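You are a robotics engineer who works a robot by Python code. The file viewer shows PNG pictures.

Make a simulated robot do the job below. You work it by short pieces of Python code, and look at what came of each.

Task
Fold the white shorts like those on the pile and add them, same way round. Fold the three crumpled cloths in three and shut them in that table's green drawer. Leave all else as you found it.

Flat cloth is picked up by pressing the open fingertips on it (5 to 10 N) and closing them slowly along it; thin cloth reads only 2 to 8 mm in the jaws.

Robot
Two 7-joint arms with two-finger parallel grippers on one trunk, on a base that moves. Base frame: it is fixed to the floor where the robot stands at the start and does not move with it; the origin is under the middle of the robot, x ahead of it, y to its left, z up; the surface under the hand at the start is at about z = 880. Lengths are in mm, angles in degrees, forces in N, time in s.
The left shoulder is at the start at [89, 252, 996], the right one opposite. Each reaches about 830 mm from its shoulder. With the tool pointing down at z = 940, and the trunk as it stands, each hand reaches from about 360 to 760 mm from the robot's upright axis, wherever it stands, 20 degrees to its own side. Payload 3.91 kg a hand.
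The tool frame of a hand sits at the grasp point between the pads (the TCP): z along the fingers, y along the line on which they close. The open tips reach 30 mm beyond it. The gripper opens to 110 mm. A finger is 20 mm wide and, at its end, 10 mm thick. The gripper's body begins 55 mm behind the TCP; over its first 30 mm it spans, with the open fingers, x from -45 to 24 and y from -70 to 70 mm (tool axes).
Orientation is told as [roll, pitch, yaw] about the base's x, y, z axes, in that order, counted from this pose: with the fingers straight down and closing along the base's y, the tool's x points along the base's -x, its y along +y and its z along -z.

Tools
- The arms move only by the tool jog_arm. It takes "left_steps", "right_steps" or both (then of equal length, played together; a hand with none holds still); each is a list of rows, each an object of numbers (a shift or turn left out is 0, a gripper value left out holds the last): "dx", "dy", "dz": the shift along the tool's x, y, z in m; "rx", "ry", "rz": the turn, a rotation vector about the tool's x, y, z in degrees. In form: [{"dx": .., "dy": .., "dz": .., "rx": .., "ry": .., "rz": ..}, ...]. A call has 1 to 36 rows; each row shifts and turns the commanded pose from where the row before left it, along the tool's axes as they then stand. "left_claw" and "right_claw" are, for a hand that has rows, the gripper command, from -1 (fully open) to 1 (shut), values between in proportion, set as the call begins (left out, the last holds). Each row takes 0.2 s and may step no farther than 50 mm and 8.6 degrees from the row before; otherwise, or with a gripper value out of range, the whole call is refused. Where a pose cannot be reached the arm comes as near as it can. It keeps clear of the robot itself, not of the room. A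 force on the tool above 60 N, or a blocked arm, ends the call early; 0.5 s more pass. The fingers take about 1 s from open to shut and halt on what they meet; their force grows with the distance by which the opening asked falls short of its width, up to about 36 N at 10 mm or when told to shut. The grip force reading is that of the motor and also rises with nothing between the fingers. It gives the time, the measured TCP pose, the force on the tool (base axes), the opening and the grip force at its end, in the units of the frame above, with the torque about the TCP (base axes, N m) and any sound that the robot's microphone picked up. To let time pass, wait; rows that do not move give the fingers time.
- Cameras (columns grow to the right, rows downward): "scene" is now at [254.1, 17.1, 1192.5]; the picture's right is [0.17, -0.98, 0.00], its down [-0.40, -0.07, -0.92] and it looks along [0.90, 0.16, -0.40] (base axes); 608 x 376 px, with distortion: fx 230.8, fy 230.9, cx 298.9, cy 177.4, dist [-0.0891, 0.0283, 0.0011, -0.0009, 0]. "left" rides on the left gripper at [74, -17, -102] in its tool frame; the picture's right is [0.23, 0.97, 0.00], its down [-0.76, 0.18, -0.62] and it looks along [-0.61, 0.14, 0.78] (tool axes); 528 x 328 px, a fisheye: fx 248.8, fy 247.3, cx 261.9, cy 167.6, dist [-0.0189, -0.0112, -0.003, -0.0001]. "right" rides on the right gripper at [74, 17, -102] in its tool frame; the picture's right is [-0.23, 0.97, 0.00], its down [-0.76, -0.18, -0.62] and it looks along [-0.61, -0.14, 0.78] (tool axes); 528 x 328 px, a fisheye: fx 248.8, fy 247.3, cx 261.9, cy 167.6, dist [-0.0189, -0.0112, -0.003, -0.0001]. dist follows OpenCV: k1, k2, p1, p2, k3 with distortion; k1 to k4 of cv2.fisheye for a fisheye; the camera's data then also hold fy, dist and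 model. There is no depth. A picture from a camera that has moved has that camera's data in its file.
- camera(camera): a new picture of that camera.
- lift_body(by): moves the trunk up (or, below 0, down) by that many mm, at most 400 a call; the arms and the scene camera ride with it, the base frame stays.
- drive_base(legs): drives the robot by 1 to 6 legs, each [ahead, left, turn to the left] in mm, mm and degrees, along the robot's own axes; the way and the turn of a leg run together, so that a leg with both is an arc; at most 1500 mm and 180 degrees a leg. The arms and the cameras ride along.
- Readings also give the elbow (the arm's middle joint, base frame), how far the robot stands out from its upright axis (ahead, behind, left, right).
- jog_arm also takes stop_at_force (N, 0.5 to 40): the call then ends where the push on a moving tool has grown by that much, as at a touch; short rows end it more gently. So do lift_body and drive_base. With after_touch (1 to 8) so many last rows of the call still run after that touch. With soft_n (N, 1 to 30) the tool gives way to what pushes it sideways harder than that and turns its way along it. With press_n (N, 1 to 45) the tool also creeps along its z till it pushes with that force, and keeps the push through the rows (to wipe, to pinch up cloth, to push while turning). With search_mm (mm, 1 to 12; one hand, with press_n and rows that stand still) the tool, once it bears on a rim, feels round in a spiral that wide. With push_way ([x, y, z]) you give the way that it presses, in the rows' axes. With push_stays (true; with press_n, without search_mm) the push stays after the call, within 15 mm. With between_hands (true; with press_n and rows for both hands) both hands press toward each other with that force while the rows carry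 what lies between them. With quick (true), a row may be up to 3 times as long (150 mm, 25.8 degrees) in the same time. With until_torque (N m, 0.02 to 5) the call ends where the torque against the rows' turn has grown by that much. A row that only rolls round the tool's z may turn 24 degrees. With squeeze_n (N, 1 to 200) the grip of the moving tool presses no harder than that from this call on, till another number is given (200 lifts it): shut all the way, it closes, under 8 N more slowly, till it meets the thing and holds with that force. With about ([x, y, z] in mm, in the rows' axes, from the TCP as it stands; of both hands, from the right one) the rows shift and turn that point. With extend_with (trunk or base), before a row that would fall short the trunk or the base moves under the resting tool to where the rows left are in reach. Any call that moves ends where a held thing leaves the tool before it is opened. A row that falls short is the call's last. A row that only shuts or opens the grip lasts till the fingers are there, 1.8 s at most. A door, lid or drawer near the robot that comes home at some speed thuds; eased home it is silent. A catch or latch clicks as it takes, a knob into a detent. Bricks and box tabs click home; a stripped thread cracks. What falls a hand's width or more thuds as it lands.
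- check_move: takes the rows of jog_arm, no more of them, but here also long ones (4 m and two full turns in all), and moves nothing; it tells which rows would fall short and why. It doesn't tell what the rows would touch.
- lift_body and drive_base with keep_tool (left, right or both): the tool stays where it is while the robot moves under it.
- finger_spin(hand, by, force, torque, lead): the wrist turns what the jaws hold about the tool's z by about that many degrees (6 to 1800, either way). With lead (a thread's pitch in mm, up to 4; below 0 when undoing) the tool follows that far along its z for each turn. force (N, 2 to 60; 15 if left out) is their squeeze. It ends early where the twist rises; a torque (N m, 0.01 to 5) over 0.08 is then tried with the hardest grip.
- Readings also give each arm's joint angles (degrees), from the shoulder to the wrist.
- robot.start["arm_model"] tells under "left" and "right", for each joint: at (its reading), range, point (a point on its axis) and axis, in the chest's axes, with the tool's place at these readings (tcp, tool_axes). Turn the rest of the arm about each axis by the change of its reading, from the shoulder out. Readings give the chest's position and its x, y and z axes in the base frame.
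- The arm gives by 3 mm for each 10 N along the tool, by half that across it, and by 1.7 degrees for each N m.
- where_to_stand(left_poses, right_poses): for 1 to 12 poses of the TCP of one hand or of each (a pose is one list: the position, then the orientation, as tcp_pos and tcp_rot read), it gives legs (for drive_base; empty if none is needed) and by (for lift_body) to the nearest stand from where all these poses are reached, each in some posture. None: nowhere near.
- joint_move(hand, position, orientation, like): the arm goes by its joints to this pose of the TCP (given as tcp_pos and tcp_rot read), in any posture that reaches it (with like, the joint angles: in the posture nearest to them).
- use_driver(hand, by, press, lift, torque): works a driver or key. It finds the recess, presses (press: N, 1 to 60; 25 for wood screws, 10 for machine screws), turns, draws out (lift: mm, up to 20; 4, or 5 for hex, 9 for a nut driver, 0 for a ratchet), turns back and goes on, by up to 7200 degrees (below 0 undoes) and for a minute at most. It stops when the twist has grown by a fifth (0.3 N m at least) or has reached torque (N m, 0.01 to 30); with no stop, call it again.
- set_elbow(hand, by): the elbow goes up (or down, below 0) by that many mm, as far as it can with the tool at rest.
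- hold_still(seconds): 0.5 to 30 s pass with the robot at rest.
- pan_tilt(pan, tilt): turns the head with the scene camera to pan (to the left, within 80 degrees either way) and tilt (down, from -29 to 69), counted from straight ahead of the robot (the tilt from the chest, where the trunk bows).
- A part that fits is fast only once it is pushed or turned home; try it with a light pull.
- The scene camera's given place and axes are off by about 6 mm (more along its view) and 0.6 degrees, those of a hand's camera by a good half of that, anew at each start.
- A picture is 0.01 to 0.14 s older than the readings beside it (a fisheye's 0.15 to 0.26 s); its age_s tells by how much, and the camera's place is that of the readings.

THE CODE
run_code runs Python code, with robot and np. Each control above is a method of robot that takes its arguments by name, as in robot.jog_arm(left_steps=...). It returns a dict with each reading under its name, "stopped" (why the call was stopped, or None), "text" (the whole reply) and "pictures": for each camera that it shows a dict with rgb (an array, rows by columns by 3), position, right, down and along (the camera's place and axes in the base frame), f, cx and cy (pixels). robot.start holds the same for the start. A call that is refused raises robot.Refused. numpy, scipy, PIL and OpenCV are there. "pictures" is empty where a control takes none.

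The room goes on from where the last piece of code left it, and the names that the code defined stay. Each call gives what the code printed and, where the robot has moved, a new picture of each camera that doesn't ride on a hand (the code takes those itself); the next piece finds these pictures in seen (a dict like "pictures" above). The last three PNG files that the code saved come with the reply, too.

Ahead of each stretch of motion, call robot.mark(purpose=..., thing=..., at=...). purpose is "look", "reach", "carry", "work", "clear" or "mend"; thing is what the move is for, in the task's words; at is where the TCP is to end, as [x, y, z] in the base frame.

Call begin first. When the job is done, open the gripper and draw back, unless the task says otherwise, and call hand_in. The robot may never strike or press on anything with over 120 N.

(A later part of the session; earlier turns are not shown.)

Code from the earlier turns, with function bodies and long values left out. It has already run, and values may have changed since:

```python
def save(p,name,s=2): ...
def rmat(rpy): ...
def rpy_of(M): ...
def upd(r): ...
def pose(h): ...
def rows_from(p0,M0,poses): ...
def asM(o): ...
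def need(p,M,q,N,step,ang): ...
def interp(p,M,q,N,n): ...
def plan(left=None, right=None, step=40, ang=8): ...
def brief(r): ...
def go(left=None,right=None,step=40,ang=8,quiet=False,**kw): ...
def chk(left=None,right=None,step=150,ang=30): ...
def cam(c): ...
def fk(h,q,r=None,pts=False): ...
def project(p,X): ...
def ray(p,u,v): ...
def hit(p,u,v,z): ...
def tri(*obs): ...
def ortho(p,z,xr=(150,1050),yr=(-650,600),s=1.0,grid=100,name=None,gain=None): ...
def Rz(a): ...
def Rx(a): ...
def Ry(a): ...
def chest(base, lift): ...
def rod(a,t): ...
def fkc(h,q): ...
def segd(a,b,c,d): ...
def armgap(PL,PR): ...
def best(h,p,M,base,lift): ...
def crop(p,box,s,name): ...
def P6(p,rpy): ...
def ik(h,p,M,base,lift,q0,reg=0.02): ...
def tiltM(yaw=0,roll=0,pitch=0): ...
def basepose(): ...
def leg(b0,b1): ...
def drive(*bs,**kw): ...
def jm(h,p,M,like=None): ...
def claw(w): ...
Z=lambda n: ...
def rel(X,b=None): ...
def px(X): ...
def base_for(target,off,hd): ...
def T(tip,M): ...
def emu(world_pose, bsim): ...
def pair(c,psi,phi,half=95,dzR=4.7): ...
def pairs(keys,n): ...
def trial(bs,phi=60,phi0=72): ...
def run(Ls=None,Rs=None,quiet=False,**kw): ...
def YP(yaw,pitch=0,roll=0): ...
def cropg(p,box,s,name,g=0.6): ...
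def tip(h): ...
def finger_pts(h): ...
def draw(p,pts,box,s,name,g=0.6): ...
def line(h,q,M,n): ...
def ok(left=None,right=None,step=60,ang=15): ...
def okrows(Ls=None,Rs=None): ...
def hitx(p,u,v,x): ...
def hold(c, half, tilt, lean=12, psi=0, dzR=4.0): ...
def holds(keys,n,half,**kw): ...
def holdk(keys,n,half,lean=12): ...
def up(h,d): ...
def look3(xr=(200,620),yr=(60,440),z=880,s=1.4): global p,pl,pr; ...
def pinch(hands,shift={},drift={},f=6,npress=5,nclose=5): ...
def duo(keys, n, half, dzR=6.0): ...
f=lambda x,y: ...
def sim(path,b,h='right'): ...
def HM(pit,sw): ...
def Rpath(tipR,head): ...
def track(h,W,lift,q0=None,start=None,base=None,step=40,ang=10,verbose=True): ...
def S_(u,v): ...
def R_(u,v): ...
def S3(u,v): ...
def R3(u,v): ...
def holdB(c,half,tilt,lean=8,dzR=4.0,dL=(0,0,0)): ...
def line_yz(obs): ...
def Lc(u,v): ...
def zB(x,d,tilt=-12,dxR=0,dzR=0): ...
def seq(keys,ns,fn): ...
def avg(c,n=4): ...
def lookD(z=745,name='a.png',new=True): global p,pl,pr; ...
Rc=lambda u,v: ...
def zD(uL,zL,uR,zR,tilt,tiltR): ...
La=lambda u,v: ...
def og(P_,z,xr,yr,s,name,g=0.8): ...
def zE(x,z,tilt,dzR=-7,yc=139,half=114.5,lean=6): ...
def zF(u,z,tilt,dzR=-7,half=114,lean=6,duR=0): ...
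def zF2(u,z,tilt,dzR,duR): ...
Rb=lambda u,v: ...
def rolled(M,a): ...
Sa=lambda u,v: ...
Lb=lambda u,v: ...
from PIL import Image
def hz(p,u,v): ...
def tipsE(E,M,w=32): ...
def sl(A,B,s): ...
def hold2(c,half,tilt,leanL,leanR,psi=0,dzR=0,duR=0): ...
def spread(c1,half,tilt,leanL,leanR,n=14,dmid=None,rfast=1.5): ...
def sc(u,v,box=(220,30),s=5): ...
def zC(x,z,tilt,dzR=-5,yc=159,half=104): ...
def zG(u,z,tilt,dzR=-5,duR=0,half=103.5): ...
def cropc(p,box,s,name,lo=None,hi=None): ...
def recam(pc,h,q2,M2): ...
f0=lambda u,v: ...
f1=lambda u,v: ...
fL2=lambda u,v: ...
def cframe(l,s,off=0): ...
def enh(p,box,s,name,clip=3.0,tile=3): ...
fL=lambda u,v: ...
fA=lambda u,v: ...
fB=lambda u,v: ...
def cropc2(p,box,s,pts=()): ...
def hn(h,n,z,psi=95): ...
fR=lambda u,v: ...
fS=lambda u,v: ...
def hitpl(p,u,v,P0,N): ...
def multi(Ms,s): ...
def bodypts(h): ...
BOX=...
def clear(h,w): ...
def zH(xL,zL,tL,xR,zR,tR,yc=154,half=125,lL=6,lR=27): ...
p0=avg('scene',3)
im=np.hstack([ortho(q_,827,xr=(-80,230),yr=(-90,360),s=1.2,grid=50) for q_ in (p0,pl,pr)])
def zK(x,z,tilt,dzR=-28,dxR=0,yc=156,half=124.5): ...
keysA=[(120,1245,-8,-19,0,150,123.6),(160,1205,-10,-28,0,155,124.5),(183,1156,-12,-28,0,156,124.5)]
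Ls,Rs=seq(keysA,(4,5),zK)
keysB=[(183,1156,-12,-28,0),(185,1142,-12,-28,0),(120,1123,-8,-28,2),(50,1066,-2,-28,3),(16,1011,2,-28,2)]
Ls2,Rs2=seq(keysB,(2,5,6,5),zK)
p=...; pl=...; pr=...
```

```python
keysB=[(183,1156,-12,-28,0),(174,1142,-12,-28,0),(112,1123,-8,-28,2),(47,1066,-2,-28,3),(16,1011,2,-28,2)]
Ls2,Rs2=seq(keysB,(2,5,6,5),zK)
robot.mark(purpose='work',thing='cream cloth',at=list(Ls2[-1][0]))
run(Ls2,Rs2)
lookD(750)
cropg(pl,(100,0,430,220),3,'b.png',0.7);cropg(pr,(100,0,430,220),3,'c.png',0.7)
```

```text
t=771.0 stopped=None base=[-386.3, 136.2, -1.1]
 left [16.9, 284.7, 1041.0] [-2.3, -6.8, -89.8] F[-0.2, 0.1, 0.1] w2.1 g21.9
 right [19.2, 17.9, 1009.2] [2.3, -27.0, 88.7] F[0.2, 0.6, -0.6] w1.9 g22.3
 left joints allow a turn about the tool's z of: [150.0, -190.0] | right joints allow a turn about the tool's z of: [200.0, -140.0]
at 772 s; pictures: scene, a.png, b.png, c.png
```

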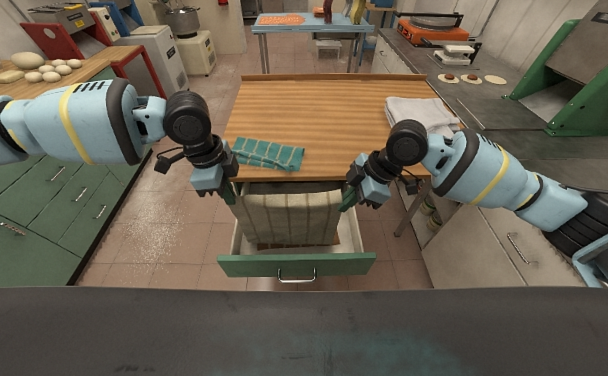

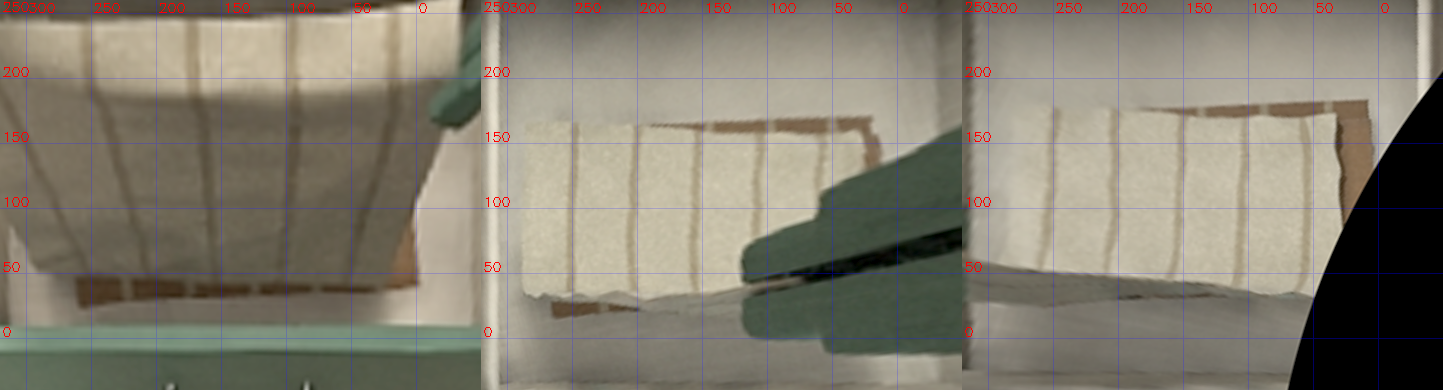

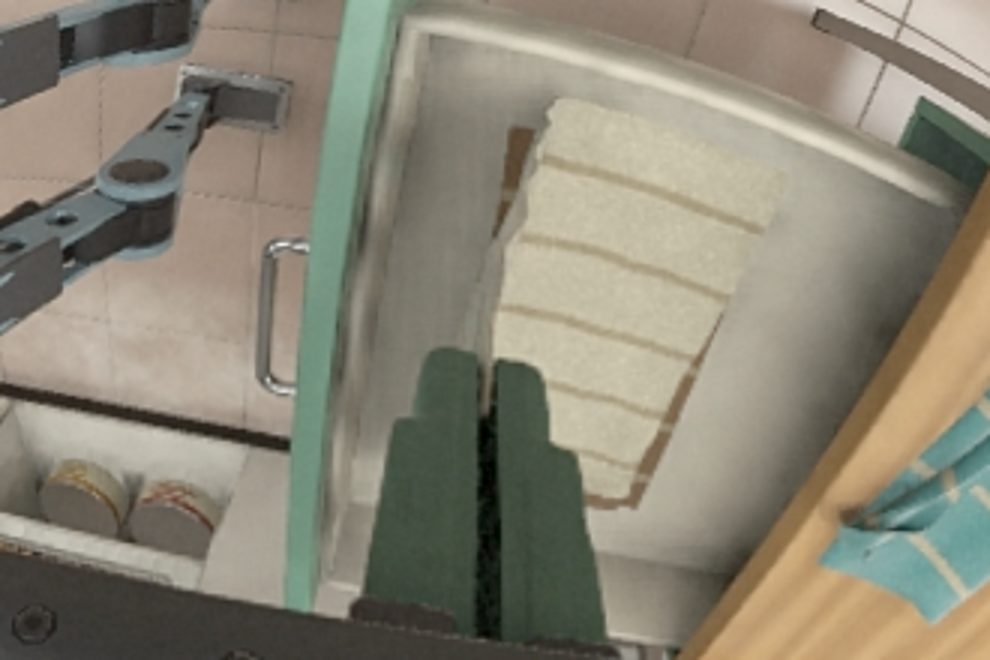

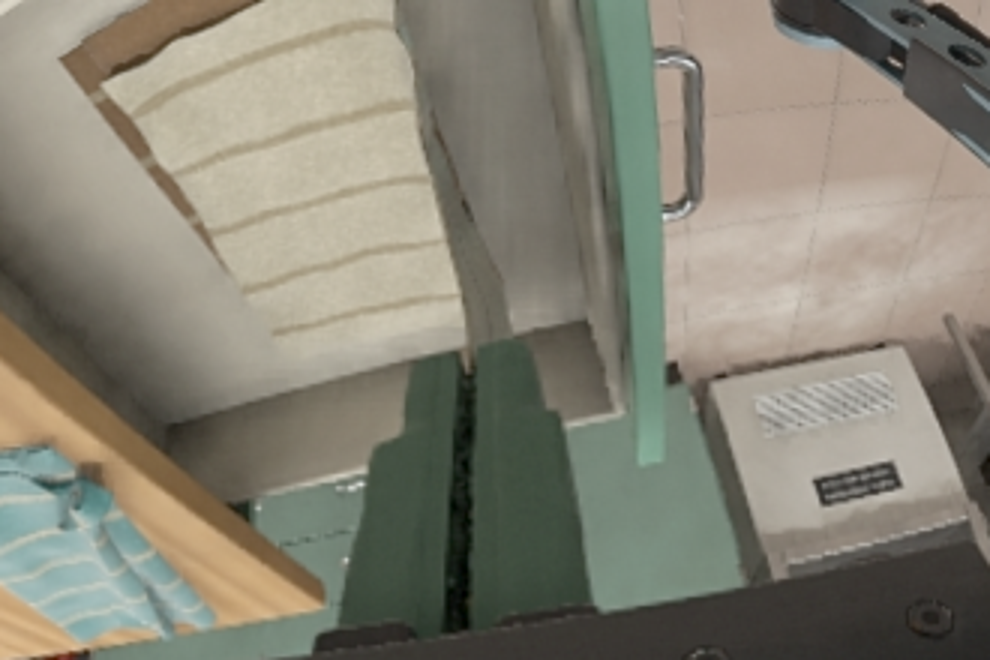

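```python
def zM(u,z,tilt,dzR,dxR,tR=None,yc=157): 
    return zH(169+u,z,tilt,169+u+dxR-4,z+dzR,tilt if tR is None else tR,yc,124.5,7,27)
keysC=[(-153,1011,2,-28,6),(-123,1014,-3,-28,0),(-59,952,-9,-28,-2),(2,888,-13,-28,-2),(12,866,-14,-28,0)]
Ls2,Rs2=seq(keysC,(3,7,7,2),zM)
keysD=[(12,866,-14,-28,0,-14),(-22,851,-15,-27,3,-17),(-60,820,-15,-19,14,-20),(-97,780,-13,2,27,-18)]
Ls3,Rs3=seq(keysD,(4,4,5),zM)
print(okrows(Ls2+Ls3,Rs2+Rs3),min(clear('left',a)[1] for a in Ls2+Ls3),[clear('right',a) for a in (Rs2+Rs3)[-15:]])
robot.mark(purpose='work',thing='cream cloth',at=list(Ls2[-1][0]))
run(Ls2,Rs2)
lookD(753)
cropg(p,(230,150,380,280),6,'b.png',0.7);cropg(pr,(100,0,430,220),3,'c.png',0.7)
```

```text
True 16 [('table', 47), ('table', 35), ('table', 35), ('table', 34), ('table', 34), ('table', 35), ('rw', 34), ('rw', 28), ('rw', 23), ('rw', 18), ('rw', 16), ('rw', 15), ('rw', 13), ('rw', 12), ('rw', 10)]
t=776.1 stopped=None base=[-386.3, 136.2, -1.1]
 left [173.9, 285.5, 895.5] [14.3, -6.9, -91.8] F[-0.3, -0.4, -0.1] w2.1 g21.5
 right [169.8, 18.8, 864.5] [-16.0, -25.9, 97.4] F[0.3, 0.9, -0.5] w1.9 g21.7
 left joints allow a turn about the tool's z of: [130.0, -210.0] | right joints allow a turn about the tool's z of: [240.0, -110.0]
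at 776 s; pictures: scene, a.png, b.png, c.png
```

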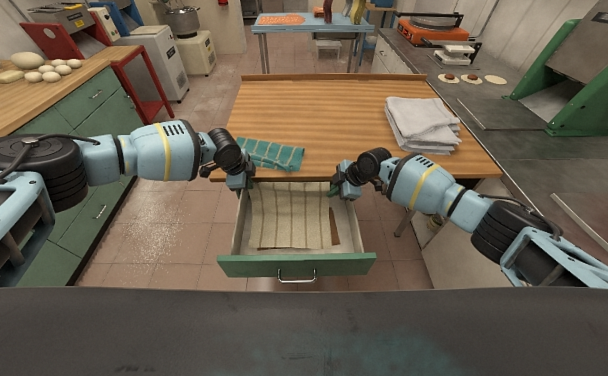

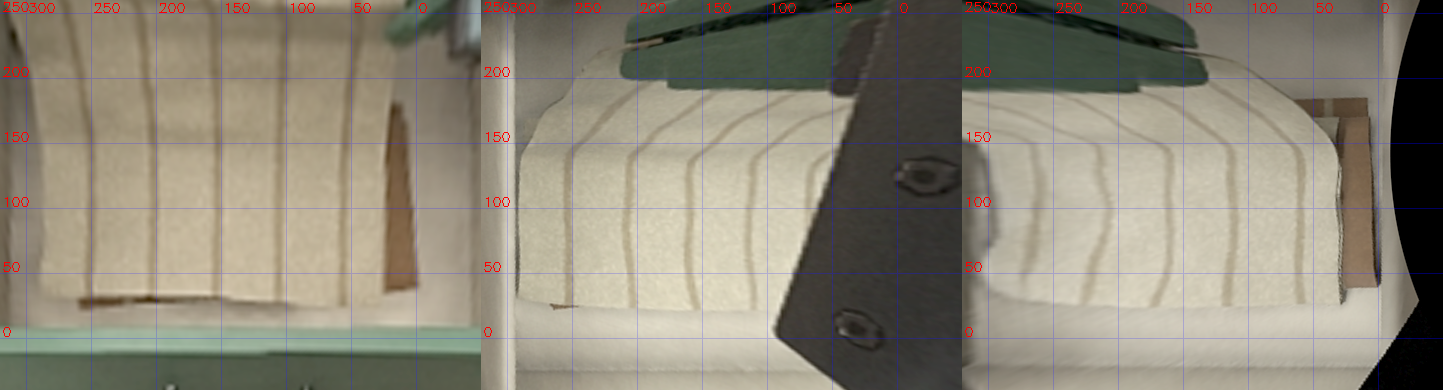

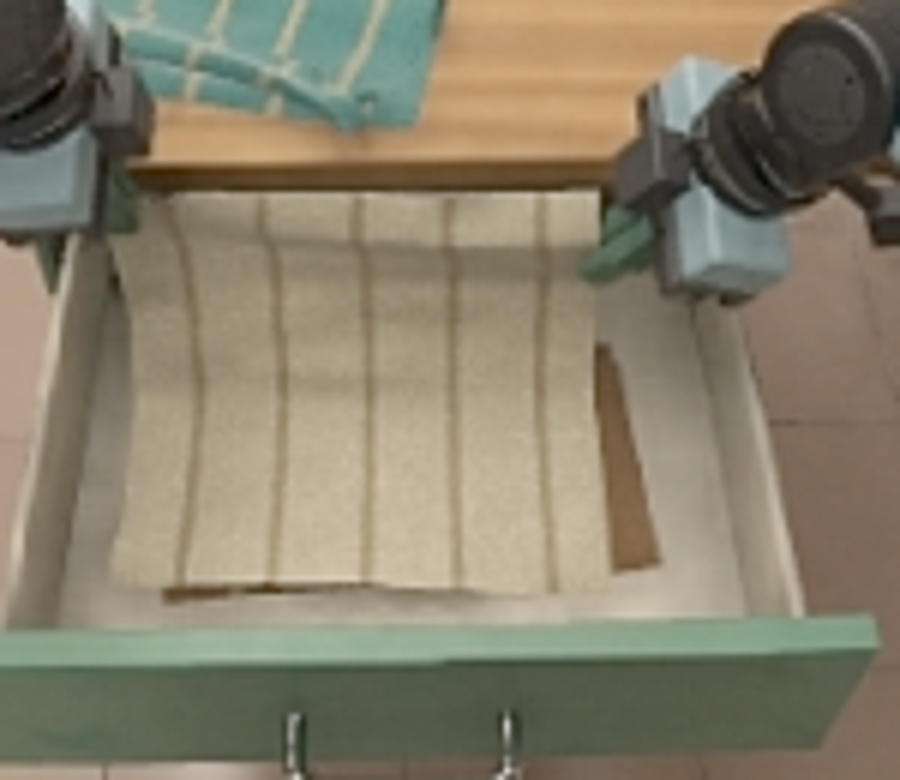

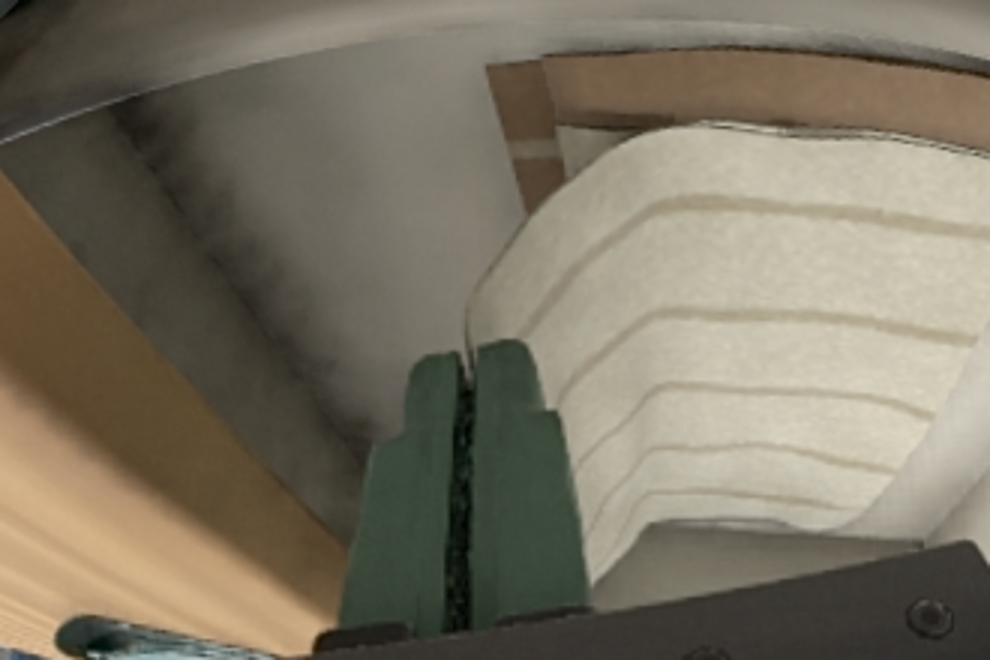

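```python
keysD=[(12,866,-14,-28,0,-14),(9,849,-14,-28,0,-15),(-20,842,-15,-27,4,-18),(-57,815,-15,-17,16,-20),(-93,779,-13,2,29,-18)]
Ls3,Rs3=seq(keysD,(2,3,4,5),zM)
print(okrows(Ls3,Rs3),min(clear('left',a)[1] for a in Ls3),min(clear('right',a)[1] for a in Rs3))
robot.mark(purpose='work',thing='cream cloth',at=list(Ls3[-1][0]))
run(Ls3,Rs3)
lookD(757)
cropg(p,(230,150,380,280),6,'b.png',0.7);cropg(pr,(100,0,430,220),3,'c.png',0.7)
```

```text
True 15 10
t=779.7 stopped=None base=[-386.3, 136.2, -1.1]
 left [68.4, 284.3, 807.8] [13.1, -6.7, -91.2] F[-0.2, -0.2, 0.2] w2.1 g21.3
 right [92.9, 18.9, 806.6] [-20.0, -25.8, 99.0] F[0.3, 0.8, -0.4] w1.9 g21.7
 left joints allow a turn about the tool's z of: [170.0, -250.0] | right joints allow a turn about the tool's z of: [260.0, -200.0]
at 780 s; pictures: scene, a.png, b.png, c.png
```

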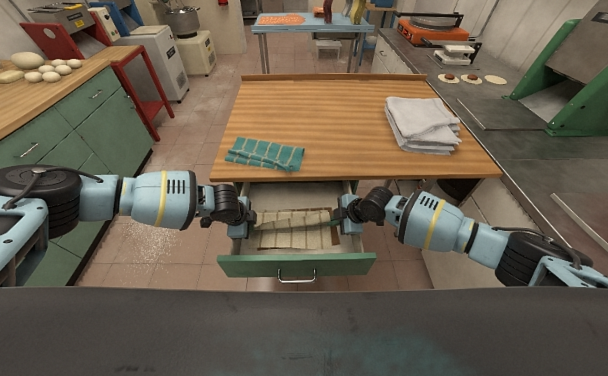

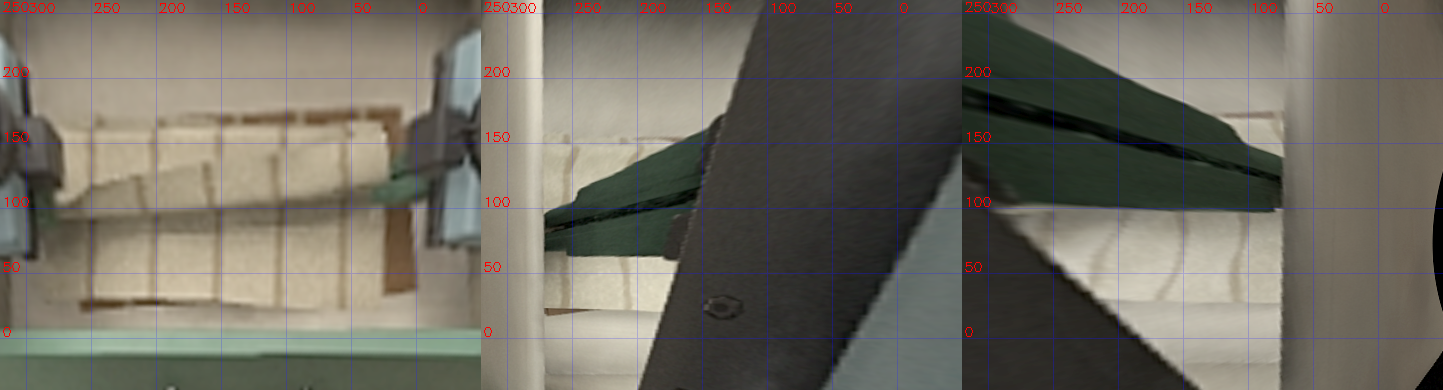

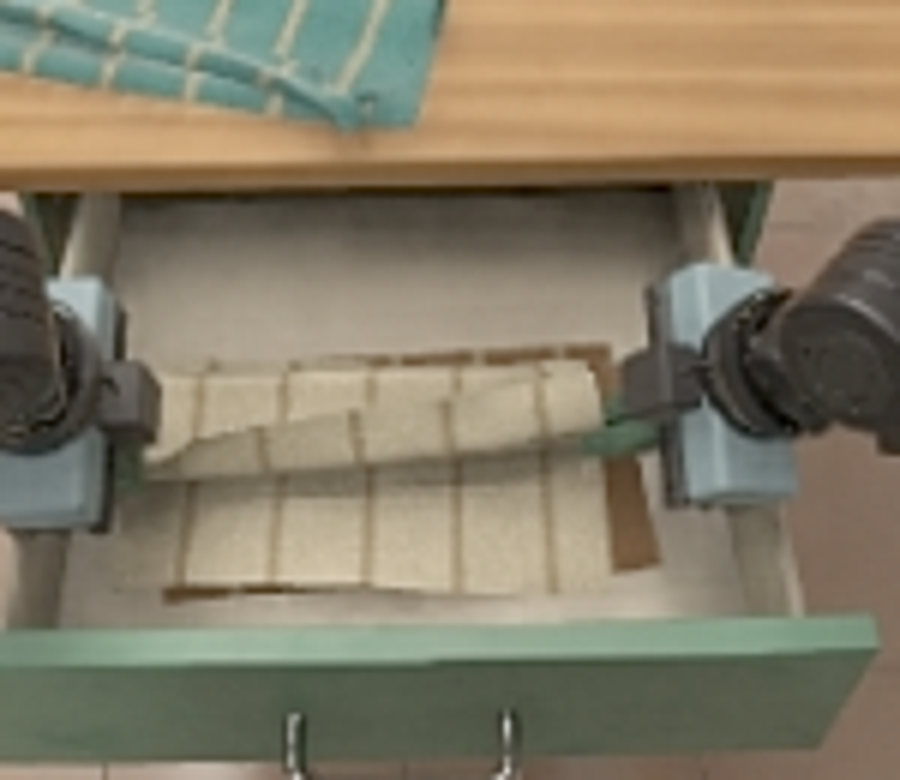

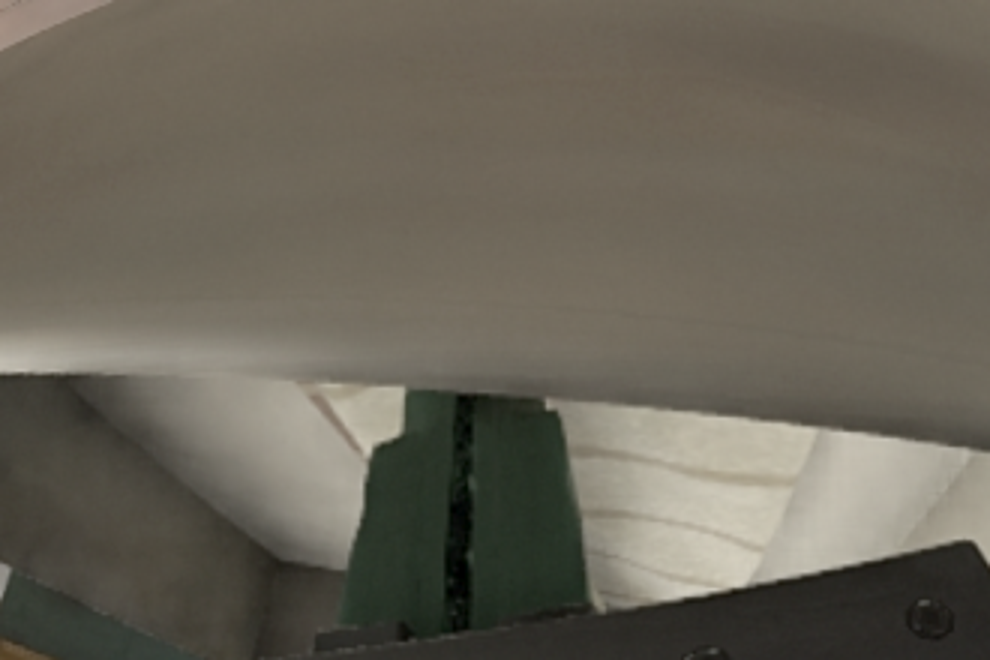

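```python
fS=lambda u,v:(p,*sc(u,v,(230,150),6))
print(tip('left').round(),tip('right').round())
for nm,uv in [('corner',(592,368)),('s5 top',(538,377)),('s3 top',(355,410)),('s3 bend',(362,465)),('s3 shadow end',(368,497)),('s1 top',(197,441)),('s1 bend',(188,478)),('Rtip near',(590,450)),('fold2 s3',(372,375))]:
    print(nm,[hitx(*fS(*uv),x).round()[[0,2]] for x in (70,80,90,100,110,160)])
cropc(p,(248,203,343,250),12,'b.png'); cropg(pl,(130,0,400,220),4,'c.png',0.8)
```

```text
[ 75. 281. 779.] [101.  33. 781.]
corner [array([ 70., 894.]), array([ 80., 879.]), array([ 90., 864.]), array([100., 849.]), array([110., 834.]), array([160., 759.])]
s5 top [array([ 70., 888.]), array([ 80., 872.]), array([ 90., 857.]), array([100., 842.]), array([110., 827.]), array([160., 750.])]
s3 top [array([ 70., 862.]), array([ 80., 846.]), array([ 90., 830.]), array([100., 814.]), array([110., 798.]), array([160., 718.])]
s3 bend [array([ 70., 809.]), array([ 80., 792.]), array([ 90., 775.]), array([100., 757.]), array([110., 740.]), array([160., 652.])]
s3 shadow end [array([ 70., 776.]), array([ 80., 758.]), array([ 90., 739.]), array([100., 721.]), array([110., 703.]), array([160., 611.])]
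s1 top [array([ 70., 835.]), array([ 80., 818.]), array([ 90., 801.]), array([100., 785.]), array([110., 768.]), array([160., 684.])]
s1 bend [array([ 70., 798.]), array([ 80., 781.]), array([ 90., 763.]), array([100., 745.]), array([110., 727.]), array([160., 639.])]
Rtip near [array([ 70., 820.]), array([ 80., 803.]), array([ 90., 786.]), array([100., 769.]), array([110., 752.]), array([160., 666.])]
fold2 s3 [array([ 70., 892.]), array([ 80., 876.]), array([ 90., 861.]), array([100., 846.]), array([110., 831.]), array([160., 755.])]
at 780 s; pictures: b.png, c.png
```

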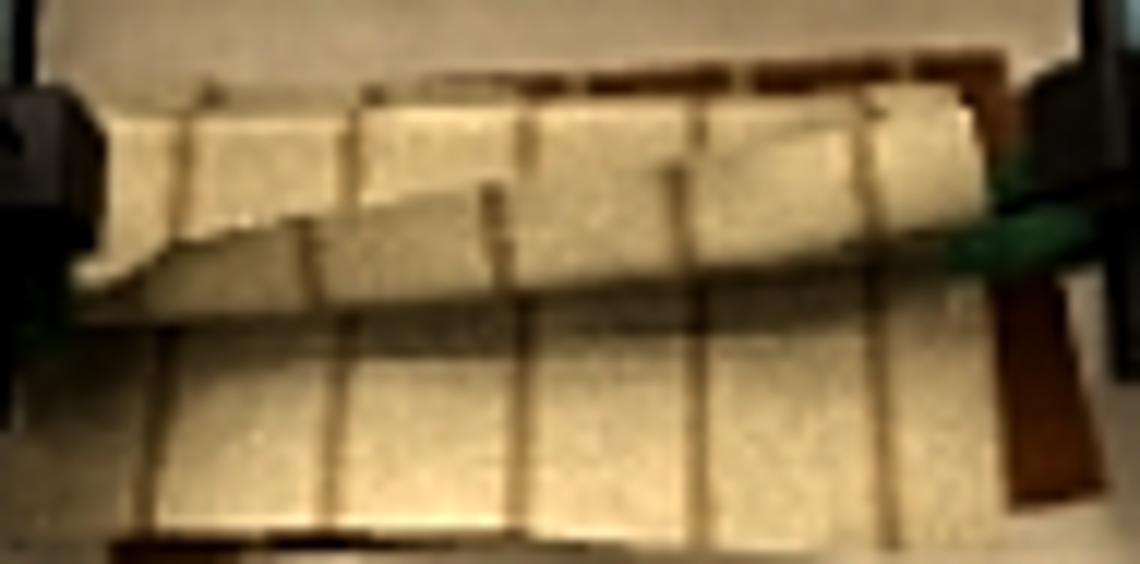

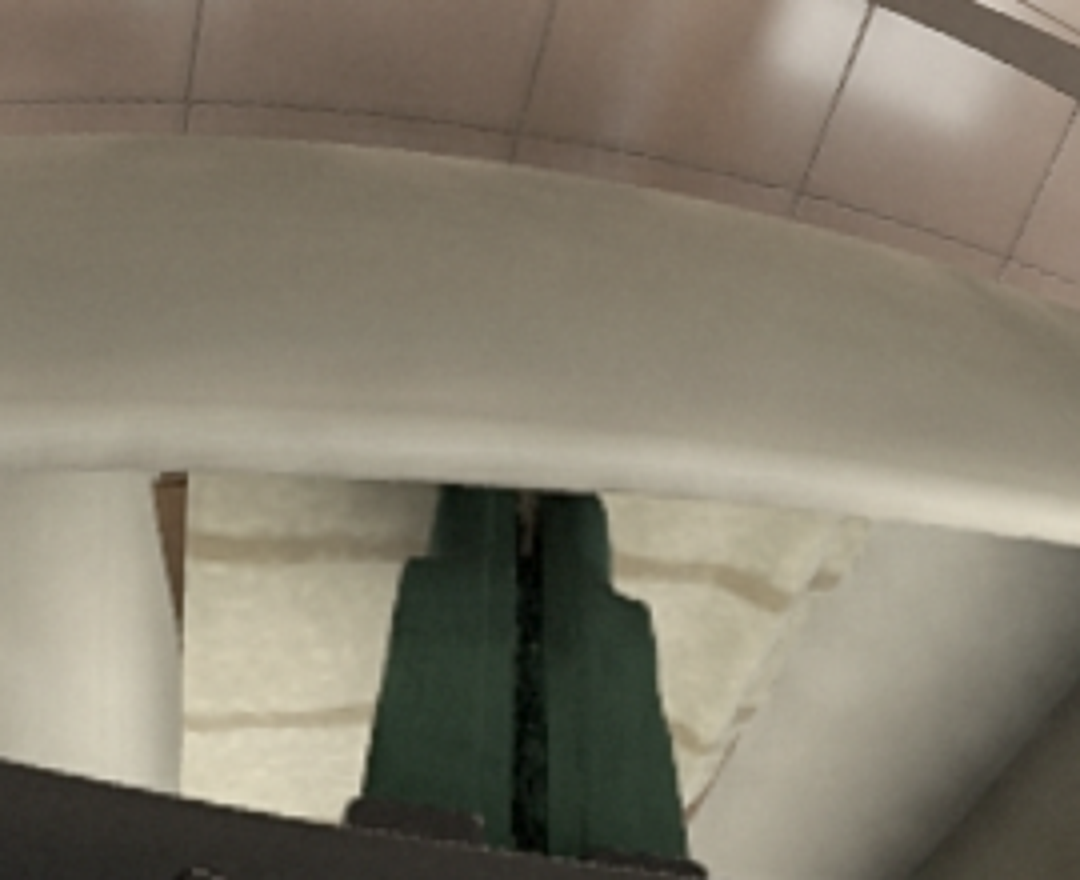

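```python
def zS(xL,zL,tL,xR,zR,tR,yL,yR,lR): return T((xL,yL,zL),Ry(tL)@YP(-90,-7)),T((xR,yR,zR),Ry(tR)@YP(90,-lR))
keysE=[(76,779,-13,101,781,-18,281.5,32.5,27),(62,777,-7,84,779,-10,279,40,22),(45,773,2,58,776,2,276,46,16),(22,773,12,25,777,12,275,48,13),(19,797,12,22,801,12,275,48,13),(50,905,2,50,905,2,270,45,13)]
Ls3,Rs3=seq(keysE,(2,3,3,2,4),zS)
print([clear('left',a) for a in Ls3[:10]],[clear('right',a) for a in Rs3[:10]])
if okrows(Ls3,Rs3) and min(clear('left',a)[1] for a in Ls3)>7 and min(clear('right',a)[1] for a in Rs3)>7:
    robot.mark(purpose='clear',thing='cream cloth',at=list(Ls3[-1][0]))
    run(Ls3,Rs3,left_claw=claw(22),right_claw=claw(22))
    lookD(757)
    cropc(p,(245,200,345,260),11,'b.png');cropg(pr,(100,0,430,220),3,'c.png',0.8)
```

```text
[('lw', 19), ('panel', 21), ('panel', 20), ('panel', 19), ('panel', 19), ('panel', 20), ('lw', 17), ('lw', 13), ('lw', 24), ('lw', 35)] [('rw', 19), ('rw', 29), ('fw', 30), ('fw', 30), ('panel', 29), ('panel', 26), ('panel', 24), ('panel', 24), ('panel', 35), ('panel', 46)]
t=783.4 stopped=None base=[-386.3, 136.2, -1.1]
 left [52.0, 273.7, 934.3] [-2.2, -7.0, -89.6] F[-0.2, 0.2, 0.0] w22.0 g0.0
 right [51.4, 38.4, 934.4] [2.4, -12.9, 89.4] F[0.1, 0.1, -0.5] w21.9 g0.1
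 left joints allow a turn about the tool's z of: [140.0, -190.0] | right joints allow a turn about the tool's z of: [220.0, -140.0]
at 783 s; pictures: scene, a.png, b.png, c.png
```

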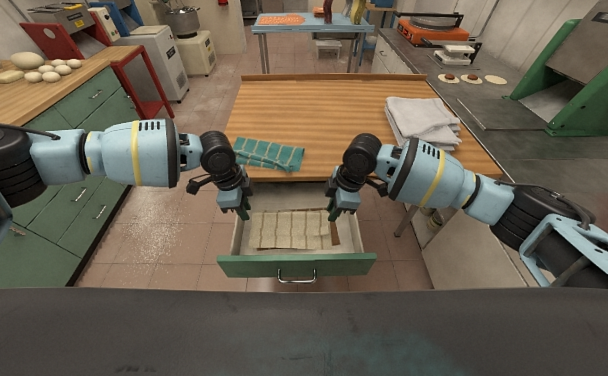

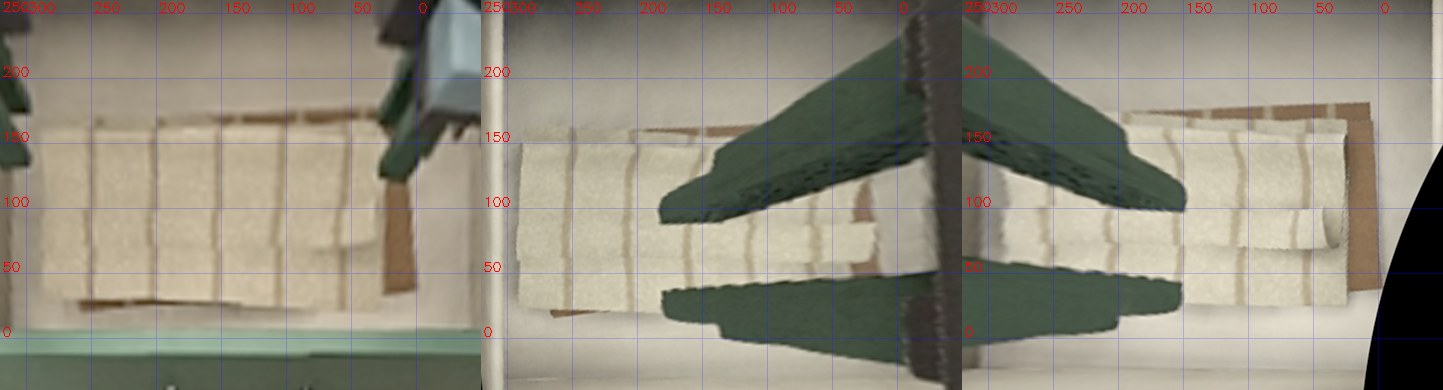

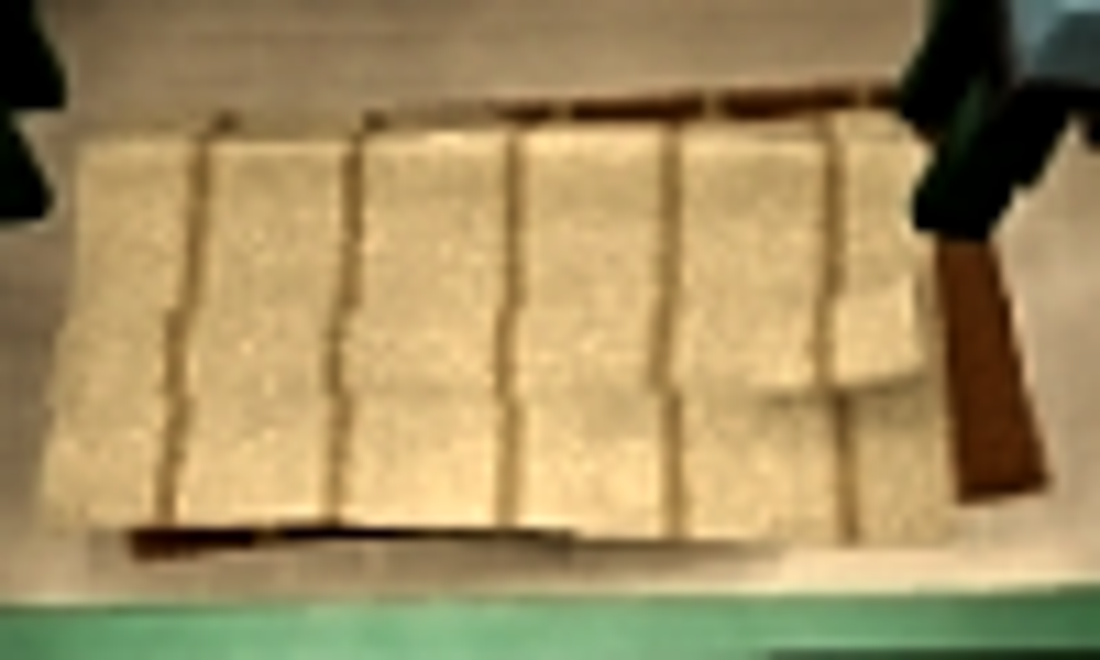

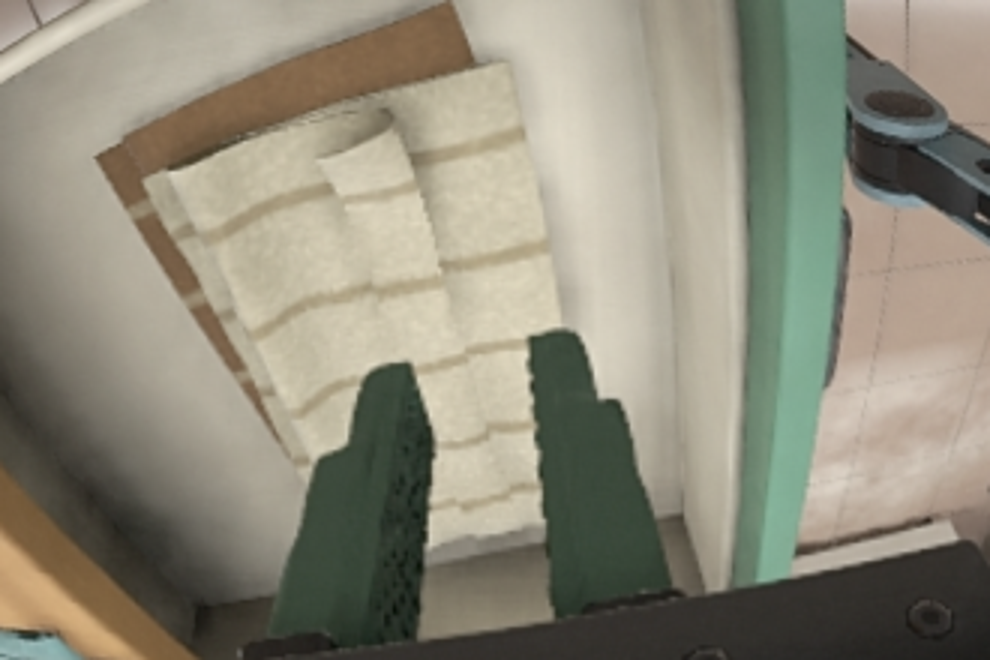

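```python
p=avg('scene',5); pl=avg('left',6); pr=avg('right',6)
enh(pl,(170,0,350,180),6,'b.png',3); enh(pr,(160,10,320,190),6,'c.png',3)
```

```text
at 783 s; pictures: b.png, c.png
```

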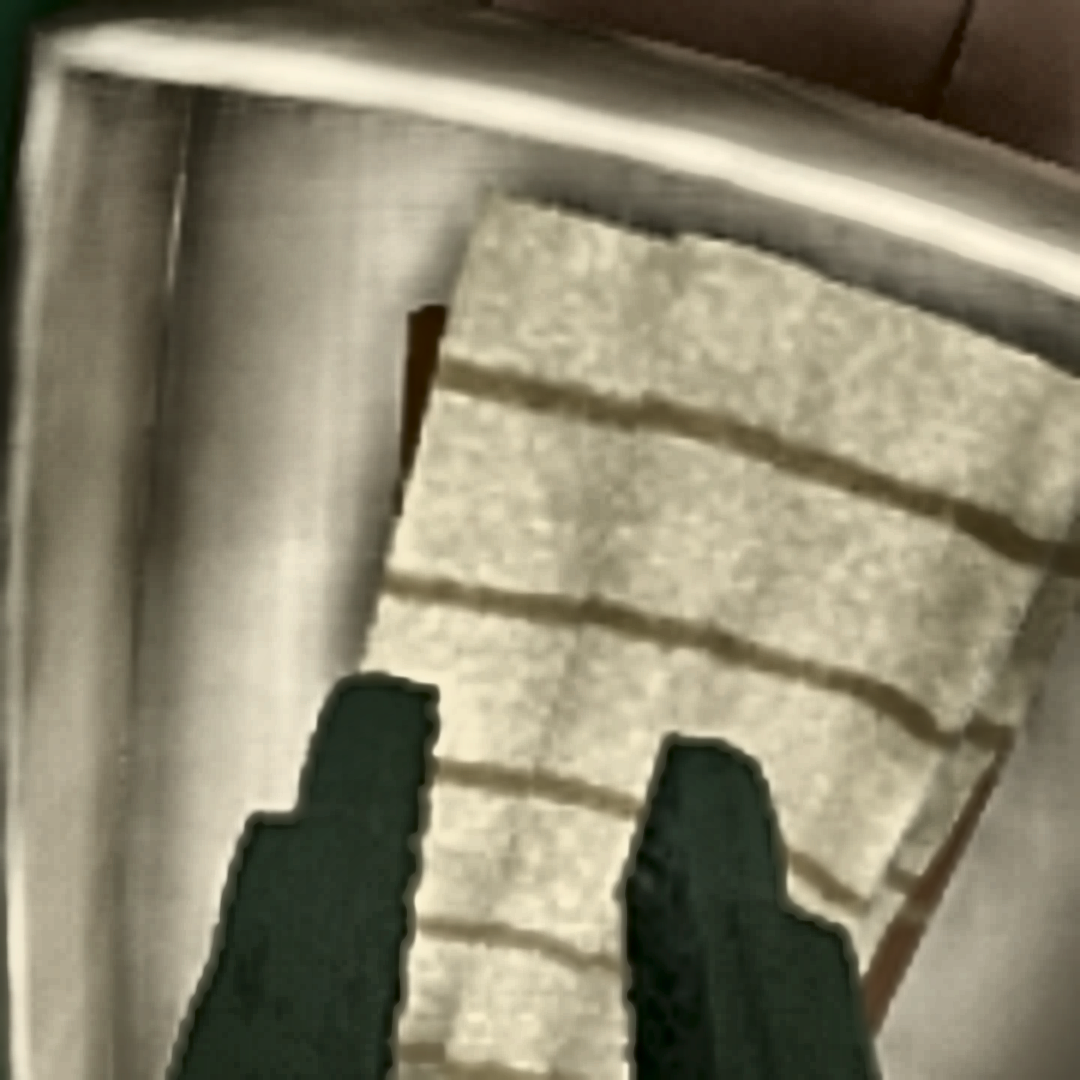

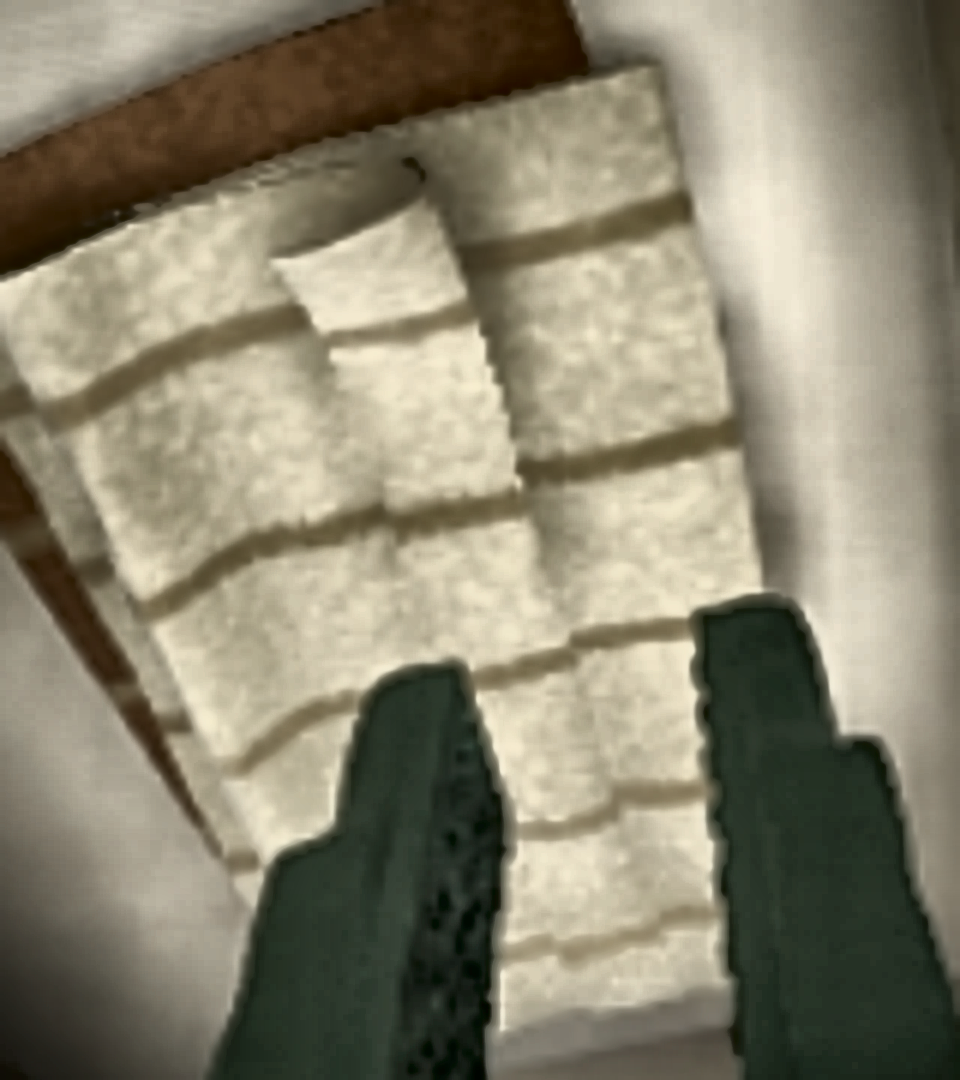

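```python
fR=lambda u,v:(pr,*sc(u,v,(160,10),6)); fS=lambda u,v:(p,*sc(u,v,(245,200),11)); fL=lambda u,v:(pl,*sc(u,v,(170,0),6))
for nm,o in [('corner',(fR(272,260),fS(915,287))),('s5 edge',(fR(322,340),fS(822,300))),('s5 fold',(fR(472,312),fS(822,388))),('s5 L2',(fR(690,207),fS(850,545))),('s5 fold2',(fR(45,415),fS(828,145)))]:
    X,e=tri(*o); print(nm,X.round(),e)
for nm,uv in [('s4 edge',(388,518)),('s4 fold',(522,505)),('s3 fold',(577,652)),('s2 fold',(618,812)),('s1 edge',(555,955)),('s1 fold',(655,932)),('L3 s5 under',(305,318))]:
    print(nm,hit(*fR(*uv),758).round())
for nm,uv in [('left fold',(678,237)),('s1 fold',(645,412)),('s2 fold',(585,610)),('s1 fold1',(440,372))]: print(nm,hit(*fL(*uv),753).round())
```

```text
corner [ 96.  35. 774.] [np.float64(2.0), np.float64(2.0)]
s5 edge [ 97.  60. 761.] [np.float64(0.1), np.float64(0.1)]
s5 fold [ 68.  63. 762.] [np.float64(0.6), np.float64(0.6)]
s5 L2 [ 25.  57. 751.] [np.float64(0.3), np.float64(0.3)]
s5 fold2 [152.  55. 763.] [np.float64(1.4), np.float64(1.4)]
s4 edge [ 99. 106. 758.]
s4 fold [ 72. 111. 758.]
s3 fold [ 71. 153. 758.]
s2 fold [ 74. 206. 758.]
s1 edge [103. 256. 758.]
s1 fold [ 74. 255. 758.]
L3 s5 under [100.  56. 758.]
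left fold [ 60. 291. 753.]
s1 fold [ 63. 254. 753.]
s2 fold [ 63. 207. 753.]
s1 fold1 [ 23. 252. 753.]
at 783 s; pictures: none, as the robot has not moved
```

```python
MRs=YP(90,-8)
W=[T((105,42,820),MRs),T((117,41,785),MRs),T((117,41,760.5),MRs)]
W2=[T((90,43,760.5),MRs),T((70,48,761.5),MRs),T((56,54,762.5),MRs)]
print([clear('right',w) for w in W+W2])
if ok(right=W+W2):
    robot.mark(purpose='mend',thing='cream cloth, turned-back hem',at=list(W2[-1][0]))
    go(right=W[:2],step=25,right_claw=1,quiet=True)
    go(right=W[2:]+W2,step=5,stop_at_force=4)
    p=avg('scene',3); pl=avg('left',3); pr=avg('right',3)
    cropc(p,(245,200,345,260),11,'a.png'); enh(pl,(170,40,350,220),6,'b.png',3); cropg(pr,(130,0,400,220),4,'c.png',0.8)
```

```text
[('table', 46), ('table', 29), ('table', 29), ('rw', 40), ('fw', 31), ('fw', 21)]
t=789.6 stopped=None base=[-386.3, 136.2, -1.1]
 left [51.9, 273.7, 934.6] [-2.3, -7.0, -89.6] F[-0.3, 0.2, 0.1] w22.0 g0.1
 right [56.3, 49.3, 792.5] [0.2, -7.7, 89.9] F[0.3, 0.0, -0.1] w0.4 g0.1
 right joints allow a turn about the tool's z of: [240.0, -140.0]
at 790 s; pictures: scene, a.png, b.png, c.png
```

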